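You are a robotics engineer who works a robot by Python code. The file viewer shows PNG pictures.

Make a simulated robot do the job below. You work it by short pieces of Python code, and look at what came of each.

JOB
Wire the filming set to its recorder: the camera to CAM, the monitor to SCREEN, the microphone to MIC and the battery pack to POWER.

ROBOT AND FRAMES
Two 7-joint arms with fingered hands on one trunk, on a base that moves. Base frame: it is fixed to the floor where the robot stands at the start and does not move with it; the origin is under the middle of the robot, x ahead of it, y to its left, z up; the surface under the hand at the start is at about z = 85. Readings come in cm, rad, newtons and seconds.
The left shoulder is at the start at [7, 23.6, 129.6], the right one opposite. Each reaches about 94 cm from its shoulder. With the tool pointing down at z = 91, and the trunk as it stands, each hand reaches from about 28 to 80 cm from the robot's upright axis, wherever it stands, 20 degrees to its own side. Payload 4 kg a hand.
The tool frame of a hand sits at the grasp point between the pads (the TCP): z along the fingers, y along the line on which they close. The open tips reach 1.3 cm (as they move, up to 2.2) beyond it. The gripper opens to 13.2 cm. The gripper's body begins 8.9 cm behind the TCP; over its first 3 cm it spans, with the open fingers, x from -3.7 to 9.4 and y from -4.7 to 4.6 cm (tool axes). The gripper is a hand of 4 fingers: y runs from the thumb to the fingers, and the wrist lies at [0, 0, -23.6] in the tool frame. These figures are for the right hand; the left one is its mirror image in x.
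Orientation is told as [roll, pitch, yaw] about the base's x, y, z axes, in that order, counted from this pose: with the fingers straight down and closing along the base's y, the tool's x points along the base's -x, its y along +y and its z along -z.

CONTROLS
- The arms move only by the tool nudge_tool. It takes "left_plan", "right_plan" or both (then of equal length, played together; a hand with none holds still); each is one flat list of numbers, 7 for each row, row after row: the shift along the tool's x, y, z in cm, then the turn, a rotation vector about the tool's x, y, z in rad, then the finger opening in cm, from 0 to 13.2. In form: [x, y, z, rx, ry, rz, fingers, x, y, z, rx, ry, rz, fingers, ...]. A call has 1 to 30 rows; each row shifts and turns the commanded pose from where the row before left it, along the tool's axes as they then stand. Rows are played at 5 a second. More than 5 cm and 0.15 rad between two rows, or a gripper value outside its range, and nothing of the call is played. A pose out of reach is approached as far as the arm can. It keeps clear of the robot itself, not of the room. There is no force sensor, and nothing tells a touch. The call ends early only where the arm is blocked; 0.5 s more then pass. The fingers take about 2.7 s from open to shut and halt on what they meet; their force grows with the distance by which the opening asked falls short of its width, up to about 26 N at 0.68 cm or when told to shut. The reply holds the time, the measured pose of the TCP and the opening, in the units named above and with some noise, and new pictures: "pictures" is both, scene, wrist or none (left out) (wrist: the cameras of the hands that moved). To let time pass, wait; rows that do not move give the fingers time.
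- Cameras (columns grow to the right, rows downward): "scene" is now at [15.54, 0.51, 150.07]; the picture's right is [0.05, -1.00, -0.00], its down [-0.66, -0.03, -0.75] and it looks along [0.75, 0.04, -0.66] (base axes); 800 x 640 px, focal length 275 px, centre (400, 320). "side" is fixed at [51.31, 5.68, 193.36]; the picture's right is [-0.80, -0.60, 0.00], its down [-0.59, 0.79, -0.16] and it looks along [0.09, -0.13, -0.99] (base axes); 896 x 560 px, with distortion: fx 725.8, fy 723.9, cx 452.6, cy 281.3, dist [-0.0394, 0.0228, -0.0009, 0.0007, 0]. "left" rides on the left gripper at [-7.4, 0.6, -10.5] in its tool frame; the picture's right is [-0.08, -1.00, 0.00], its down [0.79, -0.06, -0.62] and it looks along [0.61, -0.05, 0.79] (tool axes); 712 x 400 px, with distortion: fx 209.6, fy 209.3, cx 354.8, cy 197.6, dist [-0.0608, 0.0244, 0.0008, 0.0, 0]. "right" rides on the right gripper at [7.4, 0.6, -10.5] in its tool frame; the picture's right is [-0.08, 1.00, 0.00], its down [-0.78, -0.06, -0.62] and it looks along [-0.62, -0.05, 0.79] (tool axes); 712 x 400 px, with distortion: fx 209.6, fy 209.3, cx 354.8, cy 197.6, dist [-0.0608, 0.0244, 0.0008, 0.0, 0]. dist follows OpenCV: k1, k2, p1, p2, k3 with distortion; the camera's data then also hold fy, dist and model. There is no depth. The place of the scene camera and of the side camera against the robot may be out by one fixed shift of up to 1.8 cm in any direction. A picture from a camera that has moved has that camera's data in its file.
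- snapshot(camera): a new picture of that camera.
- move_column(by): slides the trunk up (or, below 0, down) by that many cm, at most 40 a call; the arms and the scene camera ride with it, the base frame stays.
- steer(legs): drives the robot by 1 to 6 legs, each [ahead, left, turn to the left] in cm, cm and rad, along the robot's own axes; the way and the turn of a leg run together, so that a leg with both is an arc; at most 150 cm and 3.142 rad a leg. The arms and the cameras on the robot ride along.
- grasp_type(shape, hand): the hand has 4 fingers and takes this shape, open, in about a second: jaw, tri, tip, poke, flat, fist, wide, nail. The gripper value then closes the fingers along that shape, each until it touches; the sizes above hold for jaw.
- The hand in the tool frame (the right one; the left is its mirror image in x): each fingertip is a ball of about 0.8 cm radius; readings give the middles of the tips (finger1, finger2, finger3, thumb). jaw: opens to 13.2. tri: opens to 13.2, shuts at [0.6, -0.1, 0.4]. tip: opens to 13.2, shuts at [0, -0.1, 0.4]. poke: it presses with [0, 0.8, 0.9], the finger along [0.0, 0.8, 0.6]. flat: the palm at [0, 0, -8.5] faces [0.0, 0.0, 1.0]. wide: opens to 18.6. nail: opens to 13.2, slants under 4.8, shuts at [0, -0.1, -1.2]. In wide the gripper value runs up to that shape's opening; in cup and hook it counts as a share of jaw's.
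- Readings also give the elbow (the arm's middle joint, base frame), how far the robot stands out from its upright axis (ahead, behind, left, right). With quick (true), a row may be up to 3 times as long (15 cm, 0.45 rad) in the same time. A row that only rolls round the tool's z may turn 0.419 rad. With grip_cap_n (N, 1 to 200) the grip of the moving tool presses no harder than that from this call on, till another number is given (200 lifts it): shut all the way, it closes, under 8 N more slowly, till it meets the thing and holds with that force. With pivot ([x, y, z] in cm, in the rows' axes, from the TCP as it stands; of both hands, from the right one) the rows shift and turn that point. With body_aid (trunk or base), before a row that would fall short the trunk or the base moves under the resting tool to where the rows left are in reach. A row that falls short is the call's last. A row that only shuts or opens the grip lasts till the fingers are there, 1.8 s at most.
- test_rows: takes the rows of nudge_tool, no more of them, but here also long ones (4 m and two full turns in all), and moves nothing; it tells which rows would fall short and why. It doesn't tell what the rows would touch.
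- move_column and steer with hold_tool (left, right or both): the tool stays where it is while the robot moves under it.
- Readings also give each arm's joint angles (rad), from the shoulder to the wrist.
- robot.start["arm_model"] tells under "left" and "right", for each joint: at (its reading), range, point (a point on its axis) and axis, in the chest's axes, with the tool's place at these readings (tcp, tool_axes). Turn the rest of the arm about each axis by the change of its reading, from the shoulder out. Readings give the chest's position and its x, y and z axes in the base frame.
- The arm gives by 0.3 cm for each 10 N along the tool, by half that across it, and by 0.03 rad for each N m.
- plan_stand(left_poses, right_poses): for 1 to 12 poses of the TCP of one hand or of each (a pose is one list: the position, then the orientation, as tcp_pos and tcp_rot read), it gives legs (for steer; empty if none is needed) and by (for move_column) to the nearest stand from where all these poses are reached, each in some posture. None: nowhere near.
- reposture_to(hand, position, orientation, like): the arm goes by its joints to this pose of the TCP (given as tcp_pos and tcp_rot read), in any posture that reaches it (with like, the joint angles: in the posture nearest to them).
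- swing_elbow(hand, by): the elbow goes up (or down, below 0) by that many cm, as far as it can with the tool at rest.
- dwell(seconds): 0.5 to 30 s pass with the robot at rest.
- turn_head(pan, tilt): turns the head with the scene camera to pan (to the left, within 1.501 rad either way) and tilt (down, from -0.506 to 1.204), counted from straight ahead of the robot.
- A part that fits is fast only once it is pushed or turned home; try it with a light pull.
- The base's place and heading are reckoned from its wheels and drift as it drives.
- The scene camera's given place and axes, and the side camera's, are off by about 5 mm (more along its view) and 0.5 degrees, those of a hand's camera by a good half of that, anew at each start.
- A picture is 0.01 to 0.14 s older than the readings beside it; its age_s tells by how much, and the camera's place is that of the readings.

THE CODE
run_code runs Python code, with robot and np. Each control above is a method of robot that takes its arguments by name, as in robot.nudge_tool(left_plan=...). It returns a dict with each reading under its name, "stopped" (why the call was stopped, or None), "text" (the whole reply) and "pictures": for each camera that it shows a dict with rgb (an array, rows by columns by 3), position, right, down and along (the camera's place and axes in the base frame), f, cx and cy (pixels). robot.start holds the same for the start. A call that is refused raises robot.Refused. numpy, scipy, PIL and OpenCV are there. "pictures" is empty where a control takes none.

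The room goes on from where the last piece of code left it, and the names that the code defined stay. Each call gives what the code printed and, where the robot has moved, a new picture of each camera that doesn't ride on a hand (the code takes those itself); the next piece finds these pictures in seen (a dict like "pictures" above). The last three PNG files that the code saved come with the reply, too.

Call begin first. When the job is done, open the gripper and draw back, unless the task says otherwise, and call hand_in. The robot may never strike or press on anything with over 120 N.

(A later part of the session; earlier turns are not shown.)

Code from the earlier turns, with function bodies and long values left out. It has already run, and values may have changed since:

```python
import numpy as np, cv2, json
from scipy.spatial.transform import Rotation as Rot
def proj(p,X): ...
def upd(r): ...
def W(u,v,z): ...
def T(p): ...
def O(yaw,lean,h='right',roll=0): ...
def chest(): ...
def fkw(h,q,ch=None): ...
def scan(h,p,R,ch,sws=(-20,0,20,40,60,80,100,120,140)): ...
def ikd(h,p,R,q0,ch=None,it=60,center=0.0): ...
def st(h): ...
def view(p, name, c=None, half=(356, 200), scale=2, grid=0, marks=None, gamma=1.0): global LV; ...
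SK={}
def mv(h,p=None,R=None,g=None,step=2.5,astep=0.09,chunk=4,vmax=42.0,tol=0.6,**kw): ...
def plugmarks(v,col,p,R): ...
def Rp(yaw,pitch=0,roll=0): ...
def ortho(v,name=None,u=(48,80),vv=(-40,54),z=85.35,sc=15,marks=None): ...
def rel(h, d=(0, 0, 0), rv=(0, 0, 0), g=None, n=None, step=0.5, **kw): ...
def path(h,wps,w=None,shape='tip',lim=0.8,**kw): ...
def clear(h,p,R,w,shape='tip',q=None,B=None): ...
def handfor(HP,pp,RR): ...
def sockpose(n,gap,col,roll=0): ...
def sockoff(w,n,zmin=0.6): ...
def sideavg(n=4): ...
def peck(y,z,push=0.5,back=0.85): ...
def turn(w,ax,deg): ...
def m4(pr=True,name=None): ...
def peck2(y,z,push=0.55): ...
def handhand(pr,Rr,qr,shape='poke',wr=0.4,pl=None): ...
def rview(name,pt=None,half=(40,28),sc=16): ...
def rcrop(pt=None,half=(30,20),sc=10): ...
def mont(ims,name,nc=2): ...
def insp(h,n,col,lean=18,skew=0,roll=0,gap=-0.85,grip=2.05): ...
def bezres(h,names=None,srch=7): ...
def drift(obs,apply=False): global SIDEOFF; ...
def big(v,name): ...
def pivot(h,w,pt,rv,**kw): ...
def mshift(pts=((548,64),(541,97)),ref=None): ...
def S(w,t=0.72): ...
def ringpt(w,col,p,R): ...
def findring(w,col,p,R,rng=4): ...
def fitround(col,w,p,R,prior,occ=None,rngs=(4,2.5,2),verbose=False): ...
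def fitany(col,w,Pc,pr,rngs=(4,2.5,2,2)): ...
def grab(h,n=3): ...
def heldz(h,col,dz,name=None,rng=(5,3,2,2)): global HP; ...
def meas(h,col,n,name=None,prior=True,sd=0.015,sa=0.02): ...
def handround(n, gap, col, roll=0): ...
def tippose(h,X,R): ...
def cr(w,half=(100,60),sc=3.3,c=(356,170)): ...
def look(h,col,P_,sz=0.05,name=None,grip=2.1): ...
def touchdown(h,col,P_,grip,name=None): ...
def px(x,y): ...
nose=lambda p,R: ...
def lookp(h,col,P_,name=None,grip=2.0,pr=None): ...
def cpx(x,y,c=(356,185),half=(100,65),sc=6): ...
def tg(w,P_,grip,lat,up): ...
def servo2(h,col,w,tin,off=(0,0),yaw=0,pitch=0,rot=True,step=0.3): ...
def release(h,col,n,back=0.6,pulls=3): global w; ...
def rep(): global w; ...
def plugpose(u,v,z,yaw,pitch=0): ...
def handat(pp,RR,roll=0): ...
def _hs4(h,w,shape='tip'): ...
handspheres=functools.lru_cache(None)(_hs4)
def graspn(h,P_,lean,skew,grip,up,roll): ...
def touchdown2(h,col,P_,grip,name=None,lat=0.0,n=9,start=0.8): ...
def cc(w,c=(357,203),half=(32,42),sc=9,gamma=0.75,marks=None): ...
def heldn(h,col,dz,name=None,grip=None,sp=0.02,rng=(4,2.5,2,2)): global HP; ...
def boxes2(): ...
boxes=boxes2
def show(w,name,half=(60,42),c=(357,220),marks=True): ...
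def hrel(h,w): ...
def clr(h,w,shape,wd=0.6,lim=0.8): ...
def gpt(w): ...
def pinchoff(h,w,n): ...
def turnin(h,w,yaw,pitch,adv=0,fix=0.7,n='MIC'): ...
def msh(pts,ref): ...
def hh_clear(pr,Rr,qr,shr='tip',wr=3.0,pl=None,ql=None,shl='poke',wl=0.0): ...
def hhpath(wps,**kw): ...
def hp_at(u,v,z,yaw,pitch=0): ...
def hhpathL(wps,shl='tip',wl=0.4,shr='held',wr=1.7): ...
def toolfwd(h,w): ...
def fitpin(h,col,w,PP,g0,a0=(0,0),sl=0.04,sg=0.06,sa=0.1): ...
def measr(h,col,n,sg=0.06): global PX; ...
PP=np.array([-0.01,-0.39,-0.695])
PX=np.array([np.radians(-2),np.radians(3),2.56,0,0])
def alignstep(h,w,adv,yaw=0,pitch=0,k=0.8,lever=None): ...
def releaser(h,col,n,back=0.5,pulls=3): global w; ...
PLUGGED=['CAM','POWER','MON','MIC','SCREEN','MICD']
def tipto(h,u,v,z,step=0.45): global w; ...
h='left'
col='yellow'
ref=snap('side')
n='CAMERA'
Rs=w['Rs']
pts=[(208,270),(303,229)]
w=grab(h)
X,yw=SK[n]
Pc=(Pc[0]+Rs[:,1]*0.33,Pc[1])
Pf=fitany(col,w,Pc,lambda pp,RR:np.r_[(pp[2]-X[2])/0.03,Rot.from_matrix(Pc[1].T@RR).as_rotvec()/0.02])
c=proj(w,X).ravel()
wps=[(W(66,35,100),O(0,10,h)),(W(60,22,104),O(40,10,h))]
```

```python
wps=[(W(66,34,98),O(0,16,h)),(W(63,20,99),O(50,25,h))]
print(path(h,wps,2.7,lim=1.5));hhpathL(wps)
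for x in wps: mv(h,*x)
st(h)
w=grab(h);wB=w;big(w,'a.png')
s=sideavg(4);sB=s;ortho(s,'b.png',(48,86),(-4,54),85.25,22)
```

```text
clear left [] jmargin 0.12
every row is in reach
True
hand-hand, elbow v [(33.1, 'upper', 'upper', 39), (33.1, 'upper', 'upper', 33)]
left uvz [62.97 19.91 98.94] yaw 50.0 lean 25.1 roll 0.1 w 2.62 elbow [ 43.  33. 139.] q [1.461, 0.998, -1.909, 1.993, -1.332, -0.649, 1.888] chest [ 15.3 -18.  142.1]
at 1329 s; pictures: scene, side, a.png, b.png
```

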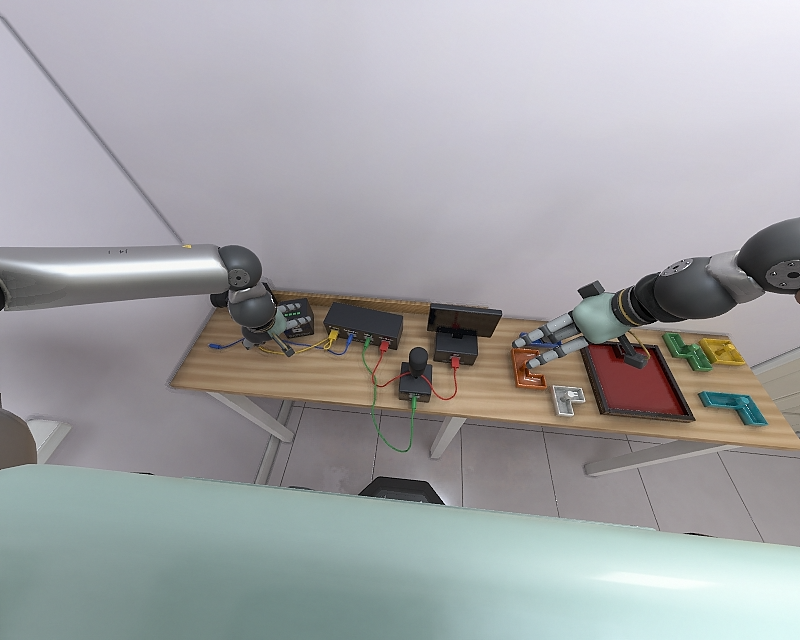

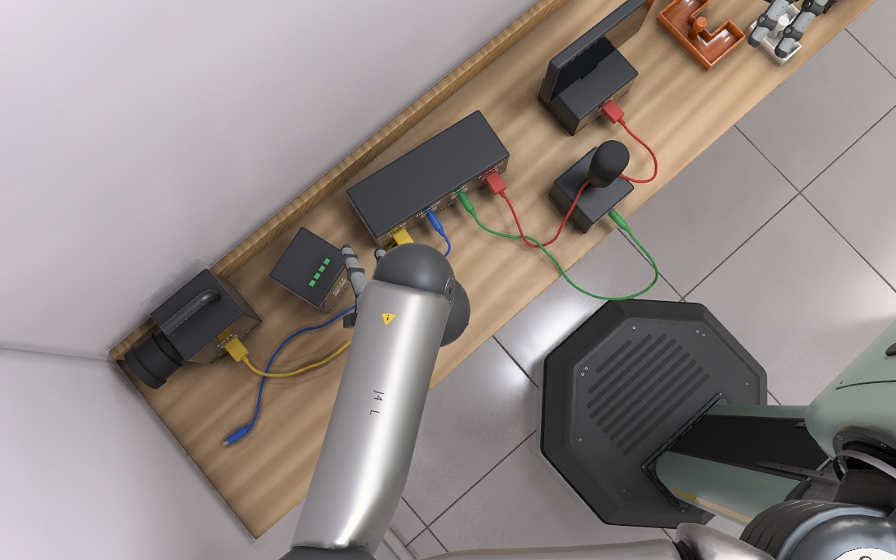

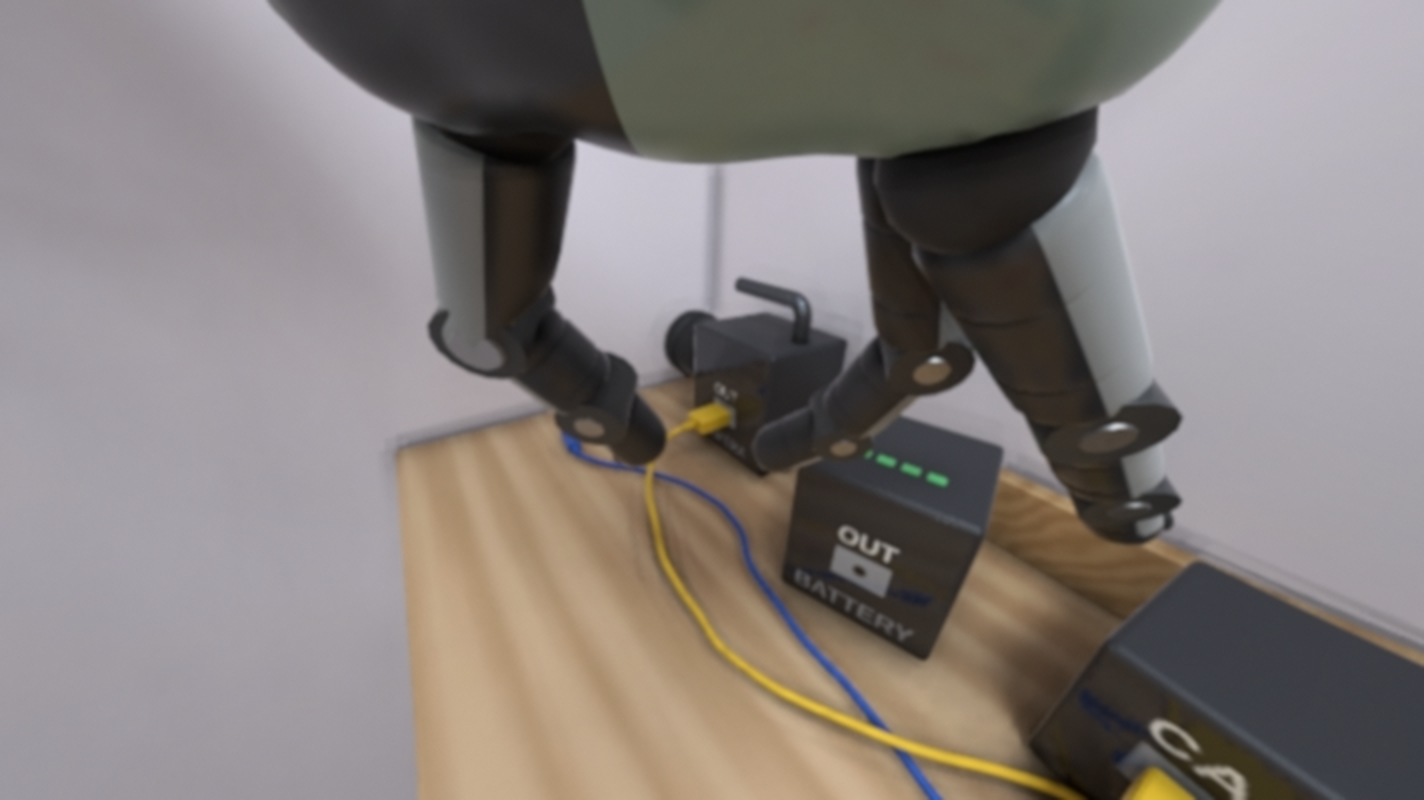

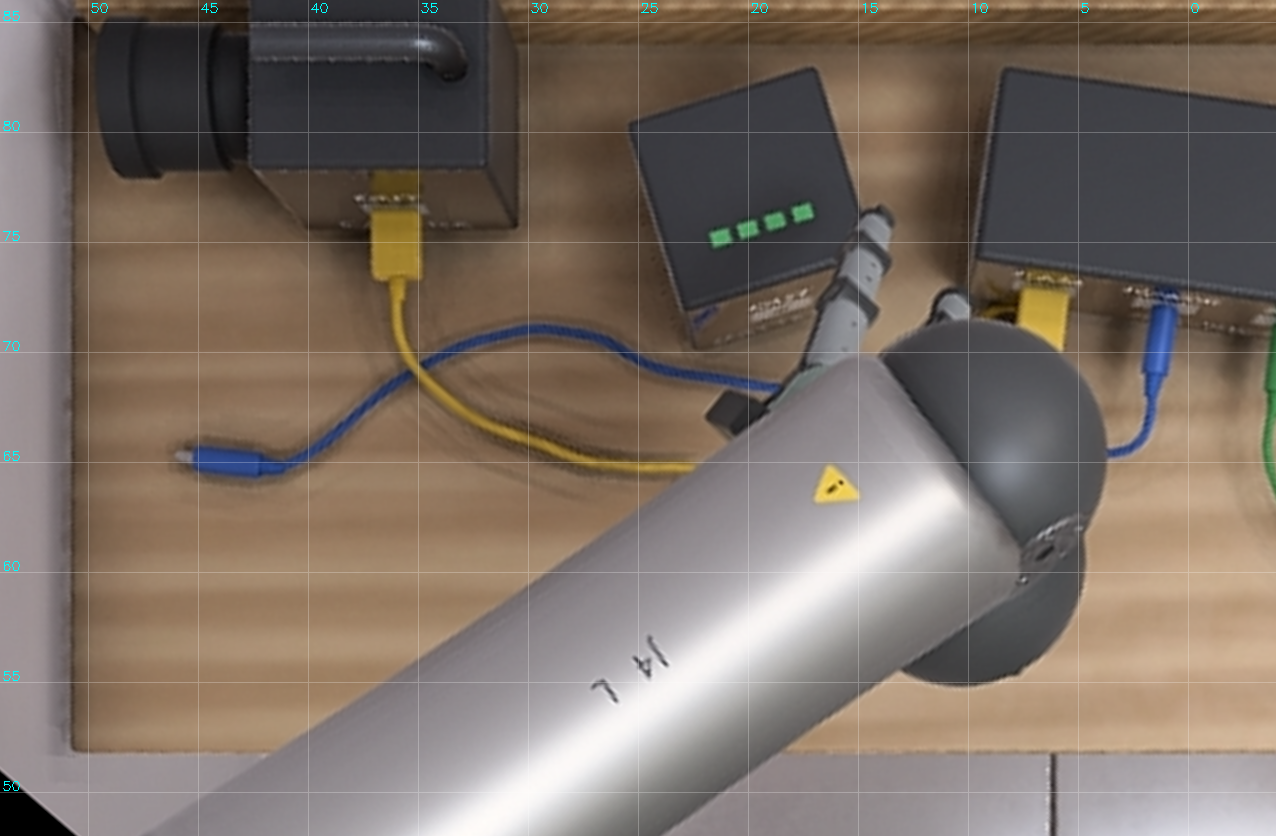

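```python
col='blue'
YC=np.array([W(*x) for x in [(71.5,35.3,89),(69.8,35.1,88.5),(68,34,87.4),(66.5,32.3,86.3),(65.6,30,85.4),(64.9,27,85.2),(64.7,22,85.2)]])
YCd=np.vstack([a+(b-a)*t for a,b in zip(YC[:-1],YC[1:]) for t in np.linspace(0,1,5)])
def cordclr(h,p,R,wd,shape,C=None):
    N,P_,r=handspheres(h,round(wd,1),shape);X=P_@R.T+p;C=YCd if C is None else C
    d=np.linalg.norm(X[:,None]-C[None],axis=2).min(1)-r-0.2;i=d.argmin();return N[i],round(float(d[i]),1)
for (u,v,yw) in [(65.15,45.2,83),(63,45,83),(62,44,83),(61,43,83),(60,42,83),(60,42,65),(61,43,65),(62,44,65),(59,41,50),(60,42,100)]:
  for lean in (0,8):
    Pp=plugpose(u,v,85.57,yw);p,R=graspn(h,Pp,lean,0,2.5,0.4,-5)
    print((u,v,yw),lean,{k:round(float(x),1) for k,x in clear(h,p,R,1.75,'nail').items() if x<1.5 and k[1]!='table'},cordclr(h,p,R,1.75,'nail'),scan(h,p,R,chest(),(100,120)))
for lean in (0,8,15):
  Pp=plugpose(60,42,85.57,80);p,R=graspn(h,Pp,lean,0,2.5,0.5,-5);HP=(R.T@(Pp[0]-p),R.T@Pp[1])
  for roll in (0,-10,10):
    pp,RR=handround('BAT',-0.95,col,roll)
    print(lean,roll,T(pp).round(1),{k:round(float(x),1) for k,x in clear(h,pp,RR,1.1,'nailheld').items() if x<1.5},{k:round(float(x),1) for k,x in clear(h,pp,RR,1.5,'nail').items() if x<1.5},scan(h,pp,RR,chest(),(80,100,120)))
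```

```text
(65.15, 45.2, 83) 0 {('f1', 'camera'): 0.0, ('f1', 'lens'): 1.5, ('f3', 'lens'): 0.0, ('block', 'wallL'): 1.5} ('f1', 3.1) 0.44( 32,128) 0.63( 33,131)
(65.15, 45.2, 83) 8 {('f1', 'camera'): 0.0, ('f3', 'lens'): 0.0} ('f1', 2.7) 0.50( 34,129) 0.67( 34,132)
(63, 45, 83) 0 {} ('f1', 2.9) 0.45( 34,129) 0.65( 34,132)
(63, 45, 83) 8 {} ('f1', 2.7) 0.51( 35,129) 0.68( 35,133)
(62, 44, 83) 0 {} ('f1', 1.9) 0.46( 35,129) 0.66( 35,133)
(62, 44, 83) 8 {} ('f1', 1.8) 0.51( 35,129) 0.68( 35,133)
(61, 43, 83) 0 {} ('f1', 1.0) 0.46( 35,129) 0.67( 36,133)
(61, 43, 83) 8 {} ('f1', 1.0) 0.51( 36,129) 0.69( 36,134)
(60, 42, 83) 0 {} ('f1', 0.4) 0.47( 36,129) 0.68( 36,133)
(60, 42, 83) 8 {} ('f1', 0.5) 0.50( 36,129) 0.69( 36,134)
(60, 42, 65) 0 {} ('f1', -0.9) 0.45( 36,129) 0.67( 36,133)
(60, 42, 65) 8 {} ('f1', -0.7) 0.54( 37,129) 0.74( 37,134)
(61, 43, 65) 0 {} ('f1', -0.4) 0.45( 36,129) 0.66( 36,133)
(61, 43, 65) 8 {} ('f1', -0.4) 0.54( 36,129) 0.73( 37,134)
(62, 44, 65) 0 {} ('f1', 0.1) 0.44( 35,129) 0.65( 35,133)
(62, 44, 65) 8 {} ('f1', 0.2) 0.54( 36,129) 0.73( 36,133)
(59, 41, 50) 0 {} ('f3', 0.1) 0.44( 36,129) 0.67( 37,134)
(59, 41, 50) 8 {} ('f3', 0.1) 0.56( 37,129) 0.77( 38,134)
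(60, 42, 100) 0 {} ('f1', 2.6) 0.47( 36,129) 0.68( 36,133)
(60, 42, 100) 8 {} ('f1', 2.3) 0.46( 35,129) 0.64( 35,134)
0 0 [68.8 17.7 88.4] {('f3', 'rec'): -0.7, ('f3', 'bat'): -0.1, ('f1', 'pCAM'): -0.2} {('f2', 'rec'): 1.5, ('f3', 'rec'): -2.3, ('f3', 'bat'): 0.5, ('f1', 'pCAM'): -0.9, ('f3', 'pCAM'): 0.9} 0.14( 28,126) 0.33( 28,131) 0.42( 27,136)
0 -10 [68.9 17.5 88.4] {('f3', 'rec'): -0.7, ('f2', 'bat'): 1.5, ('f3', 'bat'): -0.4, ('f1', 'pCAM'): -0.1} {('f3', 'rec'): -2.0, ('f2', 'bat'): 1.5, ('f3', 'bat'): 0.5, ('f1', 'pCAM'): 0.9} 0.23( 30,126) 0.44( 30,131) 0.44( 30,136)
0 10 [68.8 17.8 88.4] {('f2', 'rec'): 1.2, ('f3', 'rec'): -0.4, ('th', 'bat'): 1.5, ('f3', 'bat'): 0.3, ('f1', 'table'): 1.0, ('f3', 'table'): 1.0, ('f1', 'pCAM'): 0.5} {('f2', 'rec'): 1.1, ('f3', 'rec'): -2.2, ('th', 'bat'): 1.5, ('f3', 'bat'): 0.8, ('f1', 'pCAM'): -0.9, ('f3', 'pCAM'): 1.0} 0.04( 25,126) 0.20( 25,131) 0.41( 23,136)
8 0 [69.  17.7 88.4] {('f3', 'rec'): -0.6, ('f3', 'bat'): 0.3, ('f1', 'pCAM'): -0.1} {('f3', 'rec'): -2.3, ('f3', 'bat'): 1.0, ('f1', 'pCAM'): -1.2, ('f3', 'pCAM'): 0.9} 0.25( 30,125) 0.44( 30,131) 0.40( 29,137)
8 -10 [69.  17.6 88.4] {('f3', 'rec'): -0.5, ('f3', 'bat'): -0.0, ('f1', 'pCAM'): -0.2} {('f3', 'rec'): -1.7, ('f3', 'bat'): 0.8, ('f1', 'pCAM'): 0.6} 0.36( 31,125) 0.57( 32,131) 0.42( 31,137)
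8 10 [69.  17.8 88.4] {('f3', 'rec'): -0.4, ('f3', 'bat'): 0.7, ('f1', 'table'): 0.7, ('f3', 'table'): 1.3, ('f1', 'pCAM'): 0.7} {('f2', 'rec'): 1.4, ('f3', 'rec'): -2.3, ('f3', 'bat'): 1.2, ('f1', 'pCAM'): -0.7, ('f3', 'pCAM'): 0.8} 0.12( 27,125) 0.29( 27,131) 0.39( 25,136)
15 0 [69.1 17.7 88.4] {('f3', 'rec'): -0.6, ('f3', 'bat'): 0.8, ('f1', 'pCAM'): 0.1} {('f3', 'rec'): -2.2, ('f3', 'bat'): 1.4, ('f1', 'pCAM'): -1.3, ('f3', 'pCAM'): 0.9} 0.37( 31,125) 0.54( 32,131) 0.39( 30,137)
15 -10 [69.2 17.6 88.5] {('f3', 'rec'): -0.5, ('f3', 'bat'): 0.5, ('f1', 'pCAM'): -0.2} {('f3', 'rec'): -1.4, ('f3', 'bat'): 1.2, ('f1', 'pCAM'): 0.3} 0.49( 32,124) 0.68( 34,130) 0.42( 33,136)
15 10 [69.1 17.8 88.4] {('f3', 'rec'): -0.4, ('f3', 'bat'): 1.2, ('f1', 'table'): 0.5, ('f1', 'pCAM'): 0.8} {('f3', 'rec'): -2.2, ('f1', 'table'): 1.3, ('f1', 'pCAM'): -0.6, ('f3', 'pCAM'): 0.7} 0.23( 28,125) 0.38( 29,131) 0.38( 26,136)
at 1329 s; pictures: none, as the robot has not moved
```

```python
print({k:(T(v[0]).round(1),v[2].round(1)) for k,v in boxes().items() if k in('rec','bat','lens','camera','pCAM')})
def hround(pp,RR,roll):
    best=None
    for sp in np.arange(-80,80.1,.5):
        p,R=handfor(HP,pp,RR@Rot.from_euler('x',sp,degrees=True).as_matrix());y=RR.T@R[:,1];y=y*np.sign(y[1]);e=abs(np.degrees(np.arcsin(y[2]))-roll)
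        if best is None or e<best[0]: best=(e,p,R)
    return best[1:]
for lean in (0,8):
  Pp=plugpose(60,42,85.57,80);p,R=graspn(h,Pp,lean,0,2.5,0.5,-5);HP=(R.T@(Pp[0]-p),R.T@Pp[1])
  for roll in (-20,-30,-35,-40,-50):
    pp,RR=hround(*sockpose('BAT',-0.95,col),roll)
    print(lean,roll,T(pp).round(1),{k:round(float(x),1) for k,x in clear(h,pp,RR,1.1,'nailheld').items() if x<1.5},{k:round(float(x),1) for k,x in clear(h,pp,RR,1.5,'nail').items() if x<1.5},scan(h,pp,RR,chest(),(60,80,100,120)))
print(PP,PX)
```

```text
{'rec': (array([75. , -1.6, 88.8]), array([ 4. , 11.3,  3.8])), 'bat': (array([75.1, 19.6, 89.6]), array([4. , 4.2, 4.6])), 'camera': (array([79.6, 35.3, 90.1]), array([4. , 5. , 5.1])), 'lens': (array([79.6, 43.9, 90.5]), array([3.5, 2.9, 3.5])), 'pCAM': (array([70.6,  7.1, 89. ]), array([1.5, 1. , 0.6]))}
0 -20 [68.9 17.4 88.5] {('f3', 'rec'): -0.4, ('f2', 'bat'): 1.4, ('f3', 'bat'): -0.5, ('f1', 'pCAM'): 1.1} {('f3', 'rec'): -0.3, ('f2', 'bat'): 1.5, ('f3', 'bat'): 0.6} 0.11( 28,121) 0.29( 31,125) 0.53( 32,130) 0.48( 31,135)
0 -30 [68.9 17.4 88.5] {('f3', 'rec'): 0.1, ('f2', 'bat'): 1.5, ('f3', 'bat'): -0.3} {('f3', 'rec'): 1.3, ('f2', 'bat'): 1.5, ('f3', 'bat'): 0.9} 0.13( 28,121) 0.33( 31,125) 0.60( 33,129) 0.56( 33,134)
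0 -35 [68.9 17.3 88.6] {('f3', 'rec'): 0.6, ('palm', 'bat'): 1.4, ('f2', 'bat'): 1.5, ('f3', 'bat'): -0.3} {('palm', 'bat'): 1.4, ('f2', 'bat'): 1.5, ('f3', 'bat'): 1.2} 0.13( 28,121) 0.34( 31,124) 0.62( 33,129) 0.60( 33,133)
0 -40 [69.  17.3 88.6] {('f3', 'rec'): 1.3, ('palm', 'bat'): 1.3, ('f2', 'bat'): 1.5, ('f3', 'bat'): -0.1, ('thtip', 'table'): 1.3, ('th', 'table'): 1.3} {('palm', 'bat'): 1.3, ('f2', 'bat'): 1.5, ('f3', 'bat'): 1.4, ('thtip', 'table'): 1.2, ('th', 'table'): 1.2} 0.12( 28,121) 0.34( 31,124) 0.64( 32,128) 0.66( 33,132)
0 -50 [69.  17.2 88.7] {('f3', 'bat'): 0.3, ('thtip', 'table'): 0.7, ('th', 'table'): 0.7} {('thtip', 'table'): 0.6, ('th', 'table'): 0.6} 0.05( 26,122) 0.27( 29,123) 0.64( 31,126) 0.77( 33,129)
8 -20 [69.1 17.5 88.5] {('f3', 'rec'): -0.3, ('f3', 'bat'): -0.1, ('f1', 'pCAM'): 0.8} {('f3', 'rec'): -0.0, ('f3', 'bat'): 0.9} 0.24( 29,119) 0.44( 32,125) 0.67( 34,130) 0.48( 33,136)
8 -30 [69.1 17.4 88.5] {('f3', 'rec'): 0.4, ('f3', 'bat'): -0.2} {('f3', 'bat'): 1.2} 0.27( 29,119) 0.49( 33,124) 0.75( 34,129) 0.57( 34,134)
8 -35 [69.1 17.4 88.6] {('f3', 'rec'): 1.0, ('f3', 'bat'): 0.0} {('f3', 'bat'): 1.4} 0.27( 29,119) 0.50( 33,123) 0.79( 34,128) 0.63( 35,133)
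8 -40 [69.1 17.3 88.6] {('f3', 'bat'): 0.1, ('thtip', 'table'): 1.3, ('th', 'table'): 1.3} {('thtip', 'table'): 1.2, ('th', 'table'): 1.2} 0.27( 29,119) 0.51( 32,123) 0.81( 34,128) 0.70( 35,132)
8 -50 [69.1 17.3 88.7] {('f3', 'bat'): 0.5, ('thtip', 'table'): 0.7, ('th', 'table'): 0.7} {('thtip', 'table'): 0.5, ('th', 'table'): 0.5} 0.23( 29,119) 0.50( 32,122) 0.85( 34,126) 0.83( 34,130)
[-0.01  -0.39  -0.695] [ 0.041  0.102  2.636 -0.011 -0.077]
at 1329 s; pictures: none, as the robot has not moved
```

```python
def tippose(u,v,z,yaw,lean,roll=0):
    R=O(yaw,lean,h,roll);return W(u,v,z)-R@np.array([0,-0.08,.4]),R
for yaw,lean,roll in [(0,16,0),(0,16,4),(-10,16,0),(0,8,0),(8,16,0)]:
    for u in (67,63.5):
        p,R=tippose(u,42.6,86.05,yaw,lean,roll);q,e,m=ikd(h,p,R,np.array([1.3,1.17,-1.9,1.35,-0.8,0,0.2]))
        print(yaw,lean,roll,u,{k:round(float(x),1) for k,x in clear(h,p,R,0.4,'tip',q).items() if x<2.5 and k[1]!='table'},cordclr(h,p,R,0.4,'tip'),round(m,2),T(fkw(h,q)[2][3]).round())
```

```text
0 16 0 67 {} ('f3', 0.7) 0.64 [ 37.  36. 134.]
0 16 0 63.5 {} ('f3', 1.2) 0.63 [ 34.  38. 135.]
0 16 4 67 {} ('f3', 0.5) 0.63 [ 37.  36. 135.]
0 16 4 63.5 {} ('f3', 0.7) 0.62 [ 34.  38. 136.]
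-10 16 0 67 {} ('f3', 0.7) 0.61 [ 37.  36. 134.]
-10 16 0 63.5 {} ('f3', 2.5) 0.6 [ 34.  38. 135.]
0 8 0 67 {} ('f3', 0.6) 0.61 [ 41.  34. 134.]
0 8 0 63.5 {} ('f3', 0.8) 0.61 [ 37.  36. 135.]
8 16 0 67 {('f3', 'pCAMERA'): 2.1} ('f1', -0.1) 0.66 [ 37.  36. 134.]
8 16 0 63.5 {} ('f3', 0.5) 0.65 [ 34.  38. 135.]
at 1329 s; pictures: none, as the robot has not moved
```

```python
wps=[tippose(65,36,97,0,16),tippose(67.2,42.6,93,0,16),tippose(67.2,42.6,89,0,16)]
print(path(h,wps,0.4,lim=1.5));hhpathL(wps)
mv(h,*wps[0],g=0.35);mv(h,*wps[1]);mv(h,*wps[2],step=1)
w=grab(h);big(w,'a.png');st(h)
P=(W(65.15,45.2,85.57),Rp(83))
w,P=lookp(h,col,P,grip=2.0);view(w,'b.png',(356,165),(100,65),6,20,marks=plugmarks(w,col,*P));print([T(x).round(2) for x in w['tips']])
```

```text
clear left [] jmargin 0.19
every row is in reach
True
hand-hand, elbow v [(33.1, 'upper', 'upper', 39), (33.1, 'upper', 'upper', 38), (33.1, 'upper', 'upper', 37)]
left uvz [67.   42.54 89.28] yaw 0.2 lean 15.9 roll 0.3 w 0.42 elbow [ 35.  37. 136.] q [1.26, 1.21, -1.927, 1.192, -0.642, 0.101, 0.072] chest [ 15.3 -17.9 141.6]
plug [65.26 45.47 85.62] [84.9  2.3 -0. ] tips z [89.74 88.83 90.98 89.05] w 0.42 to go [-2.06  0.8  -3.4 ]
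thumb, finger in plug frame [-1.43 -2.03  3.48] [-3.52 -2.24  3.36]
[array([64.5 , 32.37, 89.74]), array([67.16, 41.64, 88.83]), array([68.99, 32.47, 90.98]), array([67.14, 43.73, 89.05])]
at 1337 s; pictures: scene, side, a.png, b.png
```

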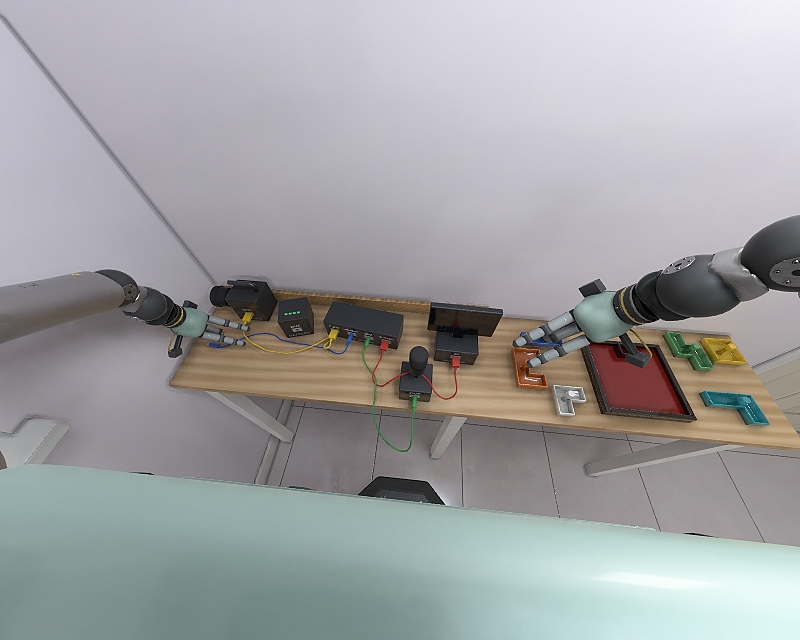

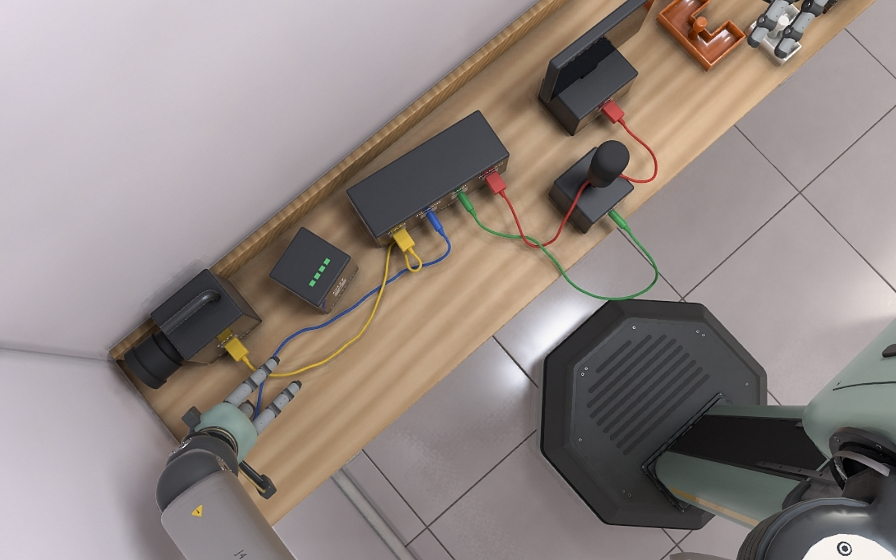

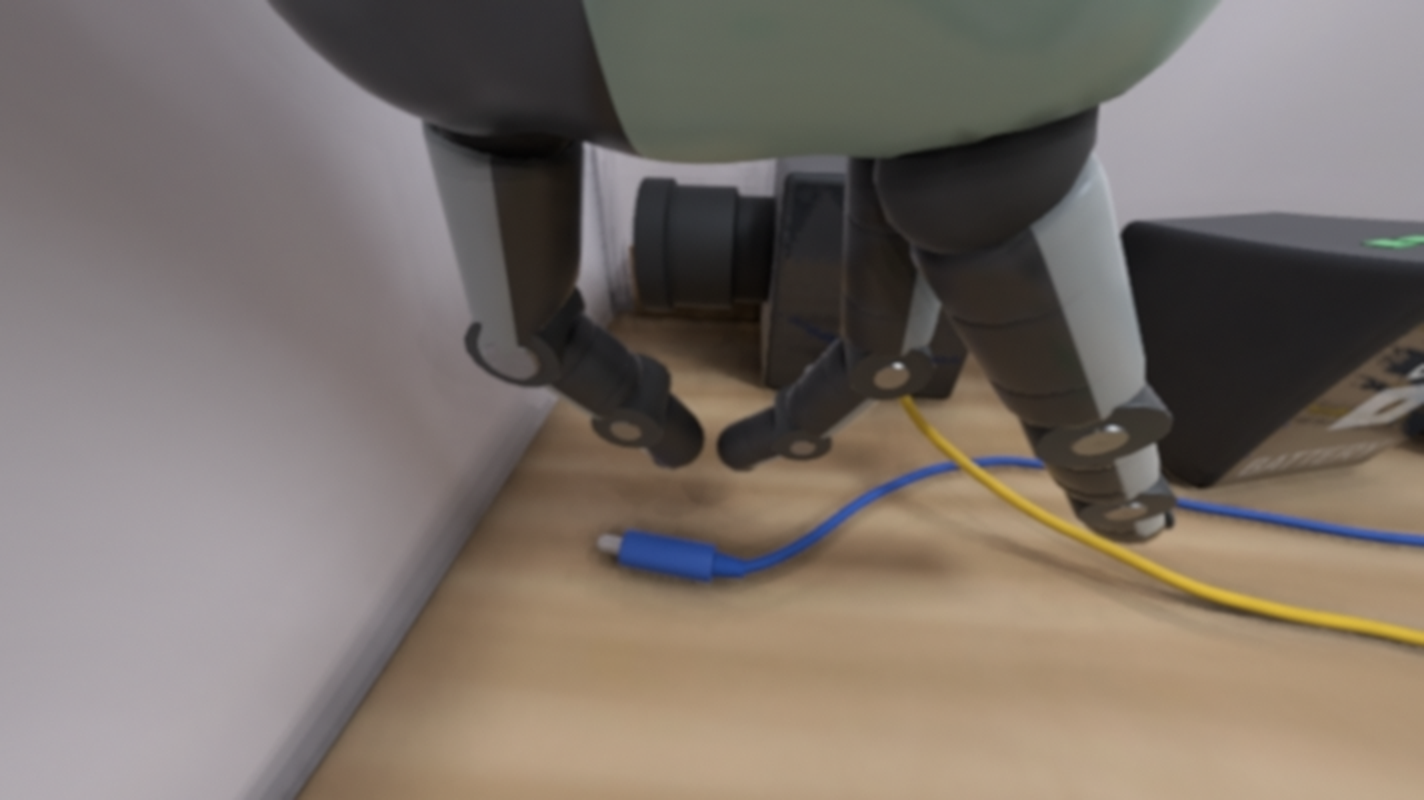

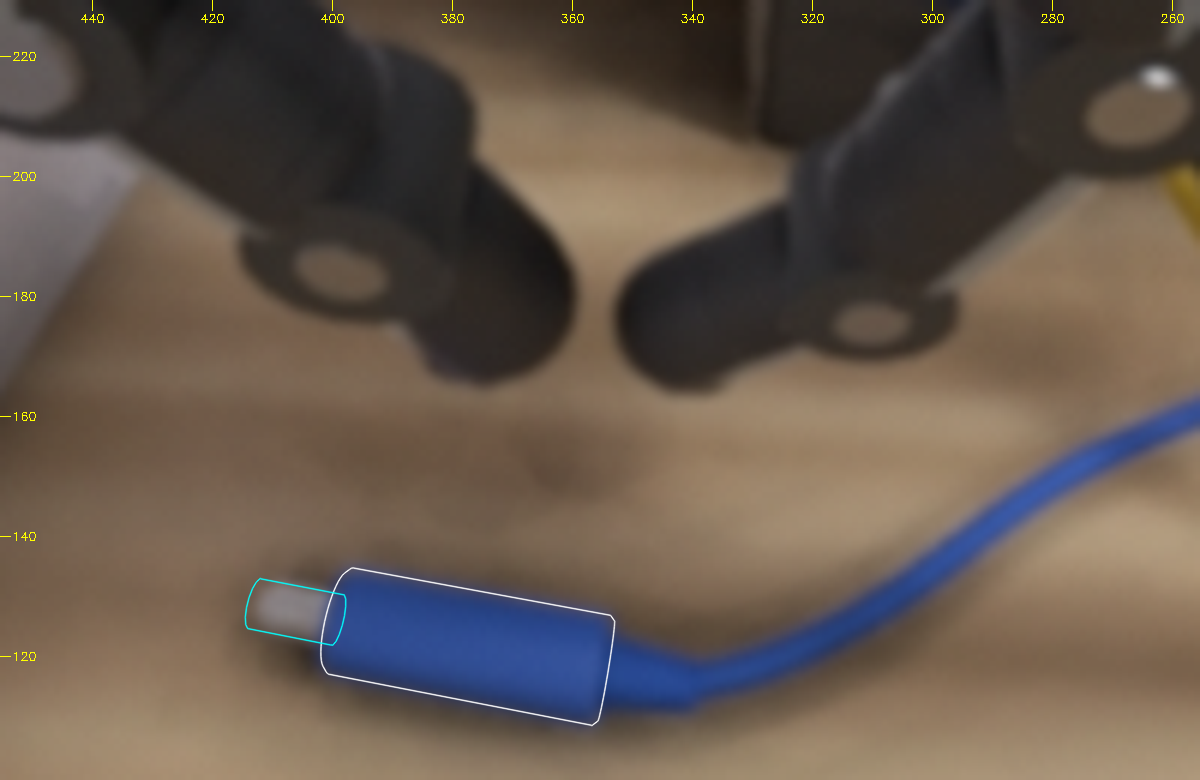

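```python
tipto(h,67.0,42.3,86.7);tipto(h,66.9,42.3,86.15,step=0.3)
tipto(h,65.0,42.1,86.15,step=0.35);big(w,'a.png')
tipto(h,63.2,41.9,86.15,step=0.35);big(w,'b.png')
```

```text
tips [67.08 42.26 86.85] [86.75 86.96]
tips [66.96 42.19 86.19] [86.08 86.29]
tips [65.05 42.1  86.33] [86.22 86.44]
tips [63.05 41.99 86.17] [86.06 86.27]
at 1345 s; pictures: scene, side, a.png, b.png
```

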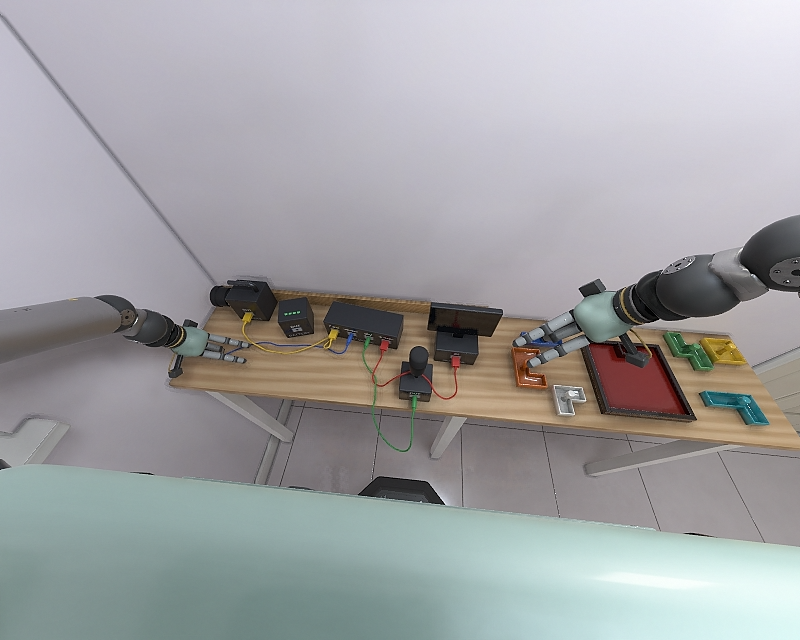

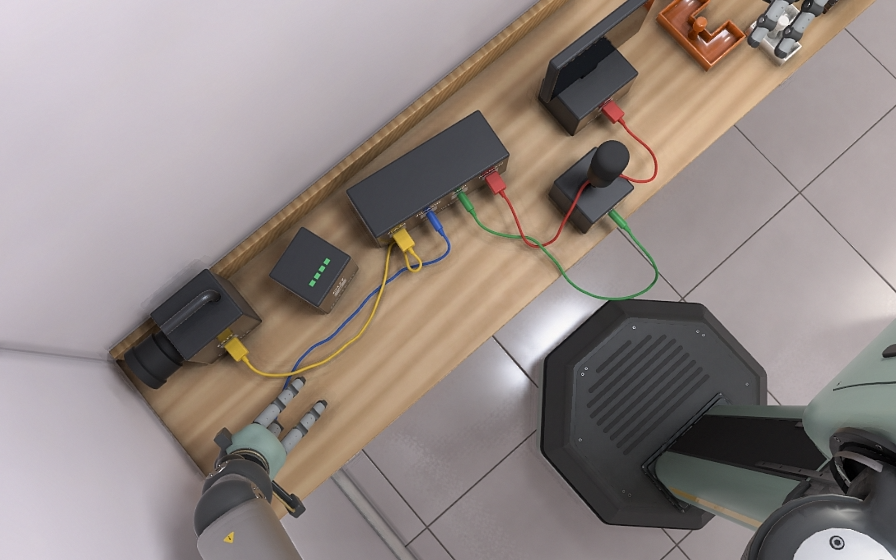

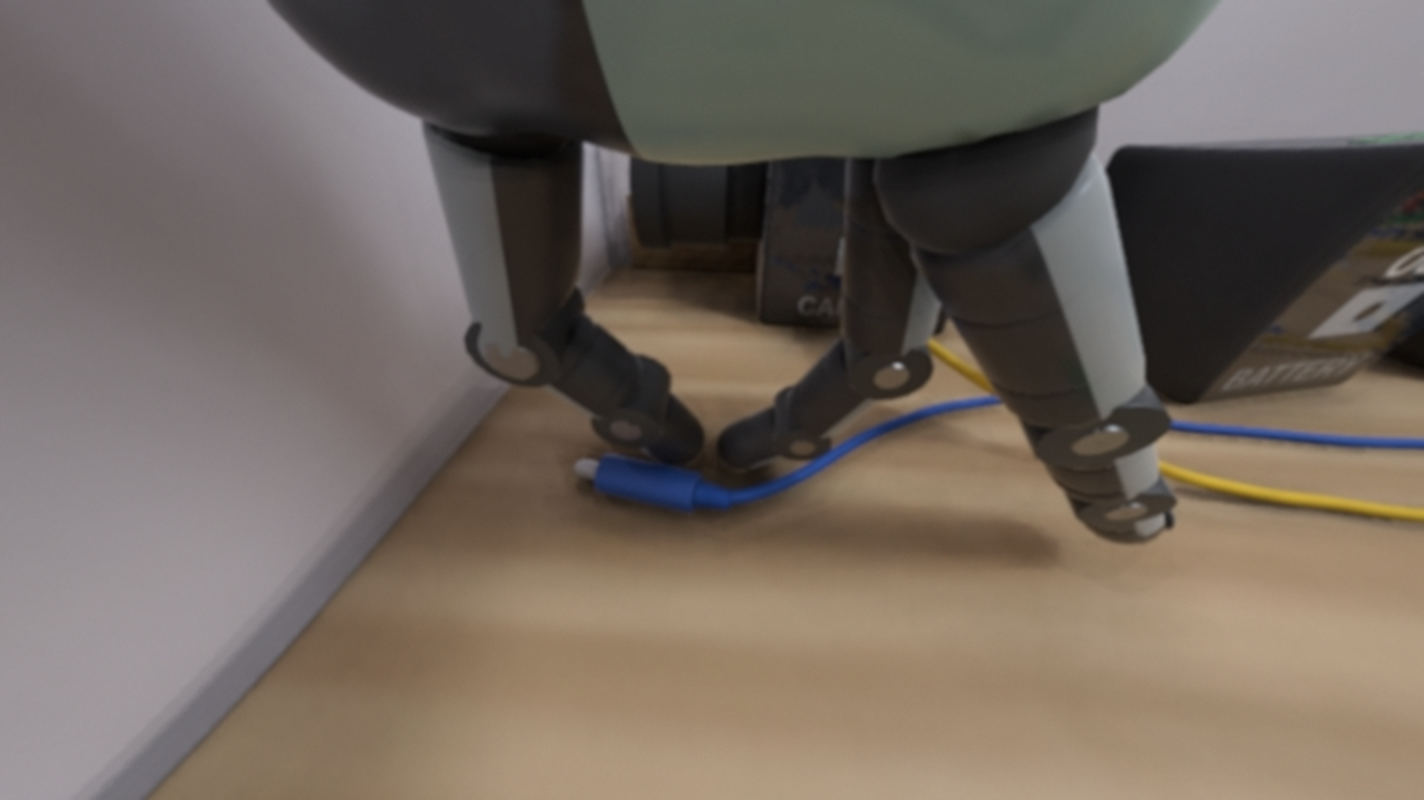

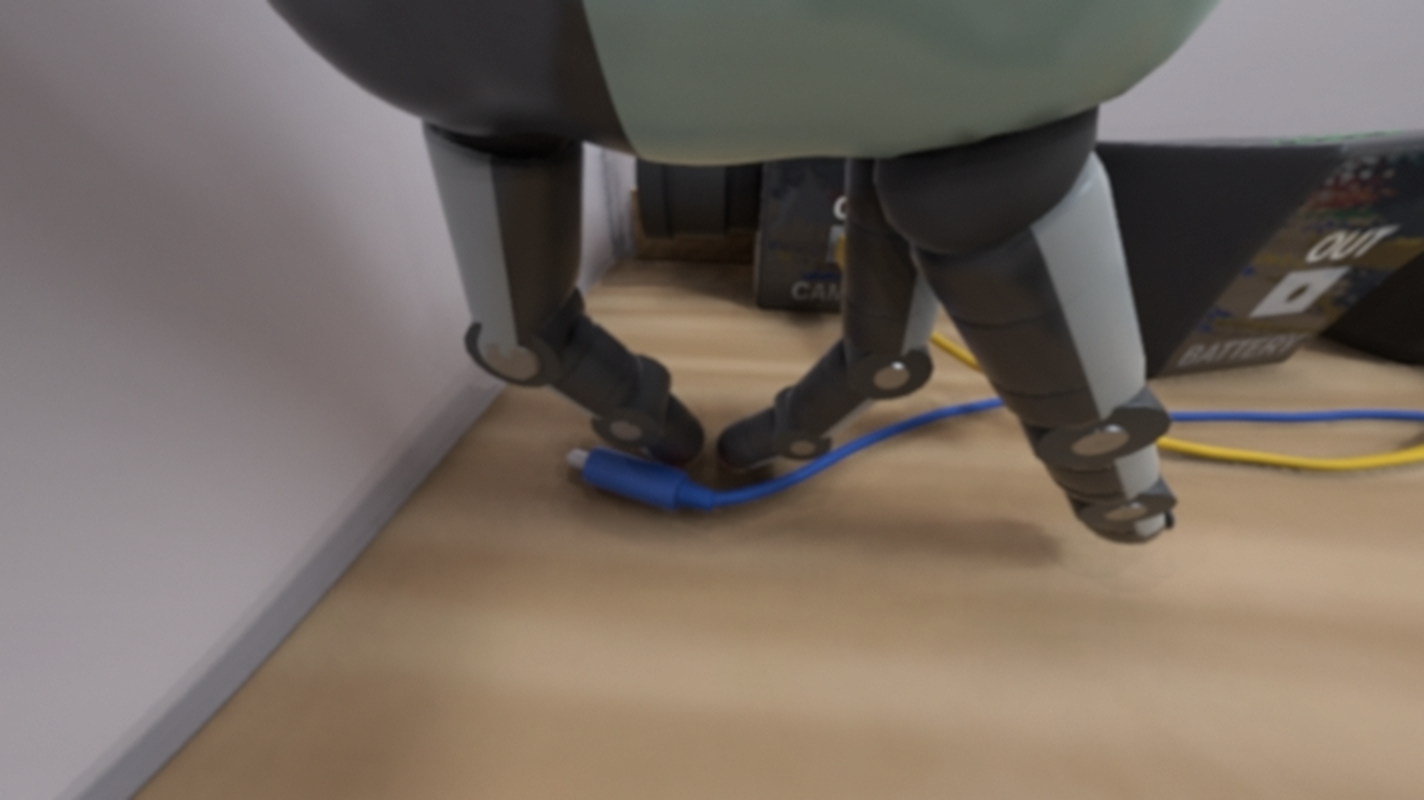

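```python
tipto(h,62.4,39.5,86.12,step=0.4)
tipto(h,61.2,37,86.12,step=0.4);big(w,'a.png')
tipto(h,59.8,35.5,86.12,step=0.4);big(w,'b.png');st(h)
```

```text
tips [62.32 39.68 86.23] [86.1  86.37]
tips [61.27 36.86 86.23] [86.13 86.33]
tips [59.84 35.51 86.28] [86.17 86.38]
left uvz [59.64 35.61 86.6 ] yaw 0.2 lean 15.9 roll 0.3 w 0.47 elbow [ 31.  39. 136.] q [1.136, 1.351, -1.897, 1.573, -0.543, -0.148, 0.162] chest [ 15.2 -18.  141.6]
at 1352 s; pictures: scene, side, a.png, b.png
```

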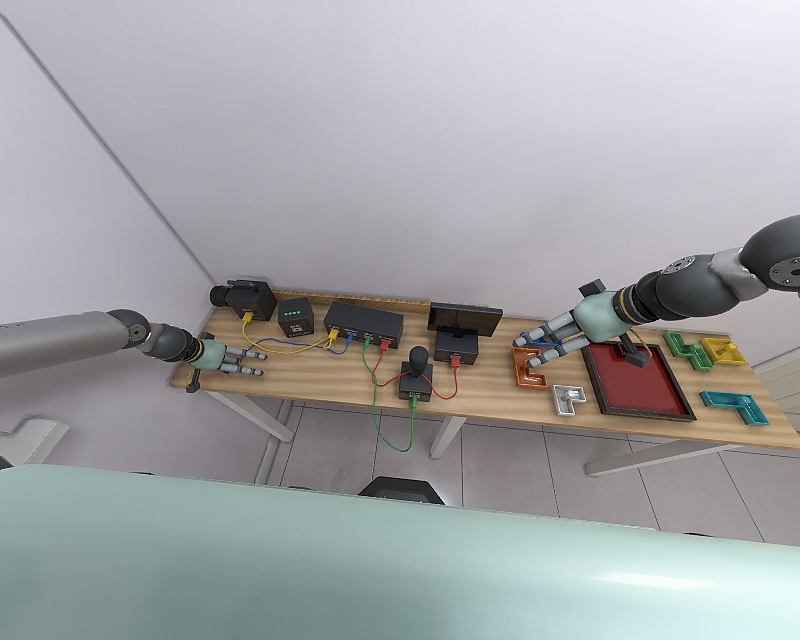

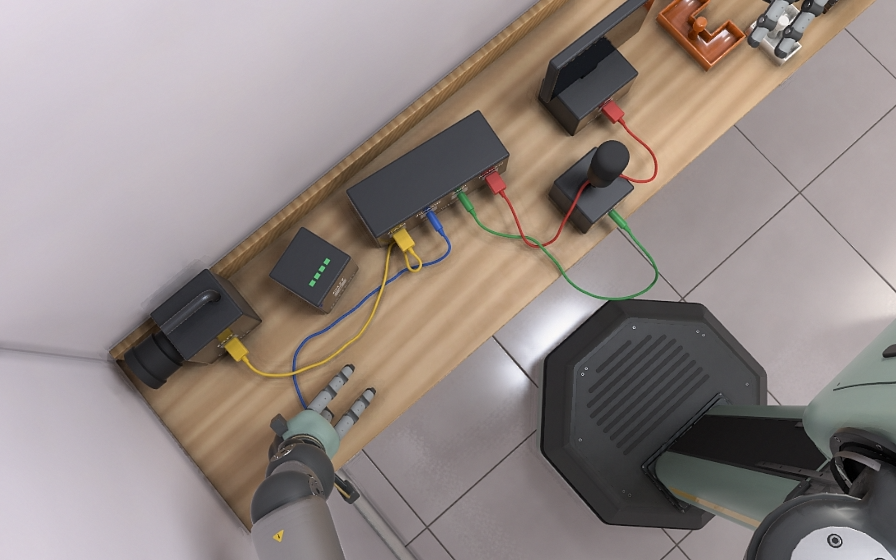

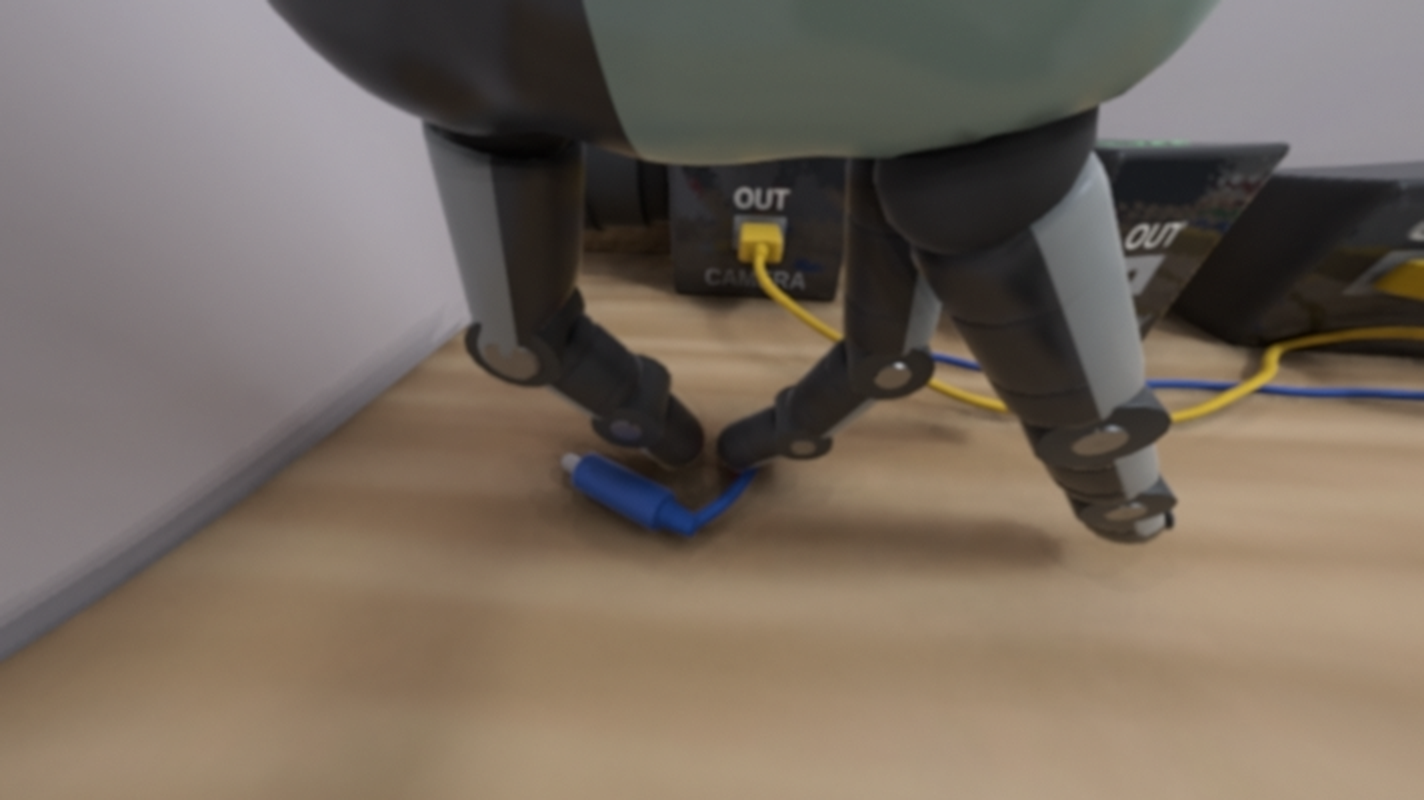

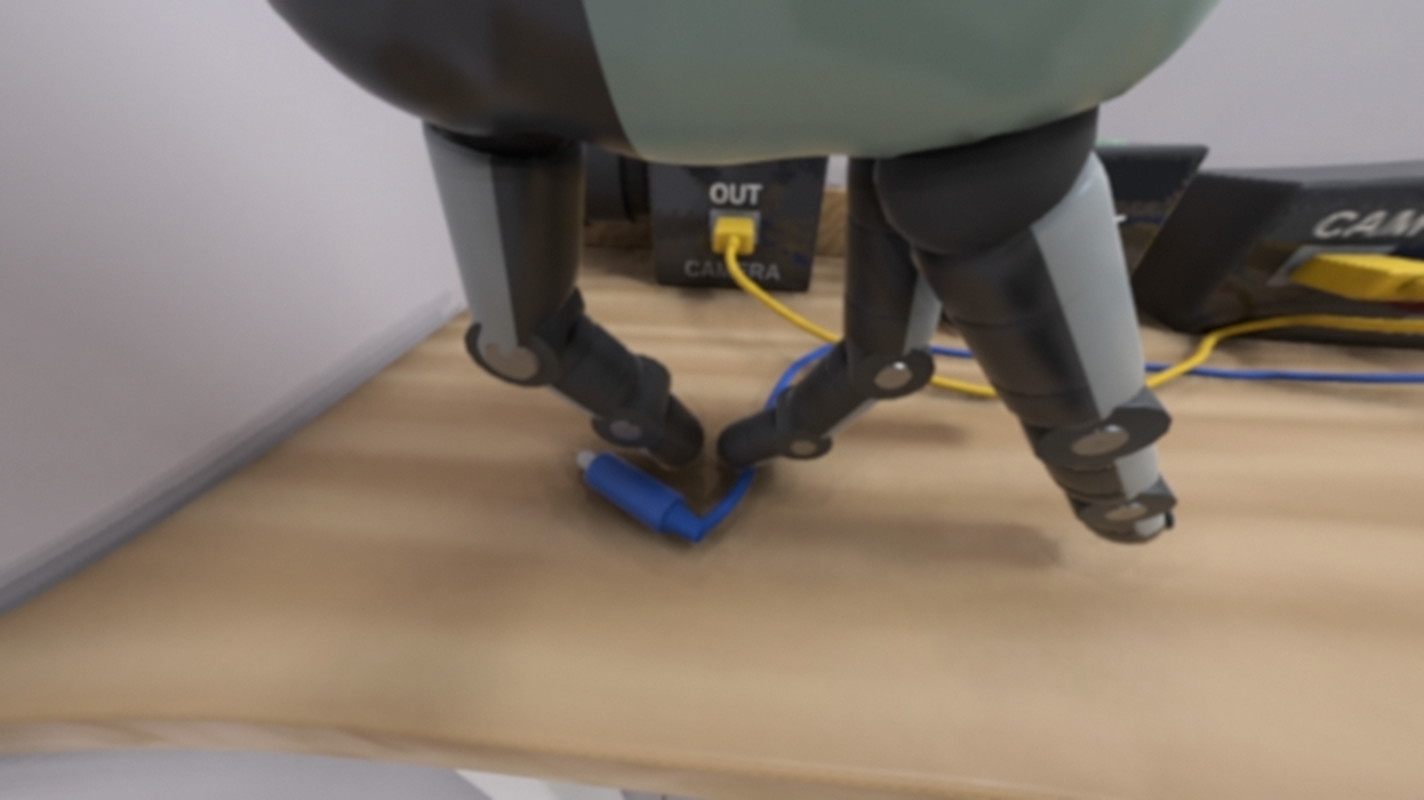

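```python
rel(h,(0,0,1.0),step=0.3);rel(h,(0,0,3.5),step=0.9)
upd(robot.dwell(seconds=1.5))
w=grab(h);big(w,'a.png')
s=sideavg(3);ortho(s,'b.png',(48,86),(-4,54),85.25,22)
```

```text
at 1357 s; pictures: scene, side, a.png, b.png
```

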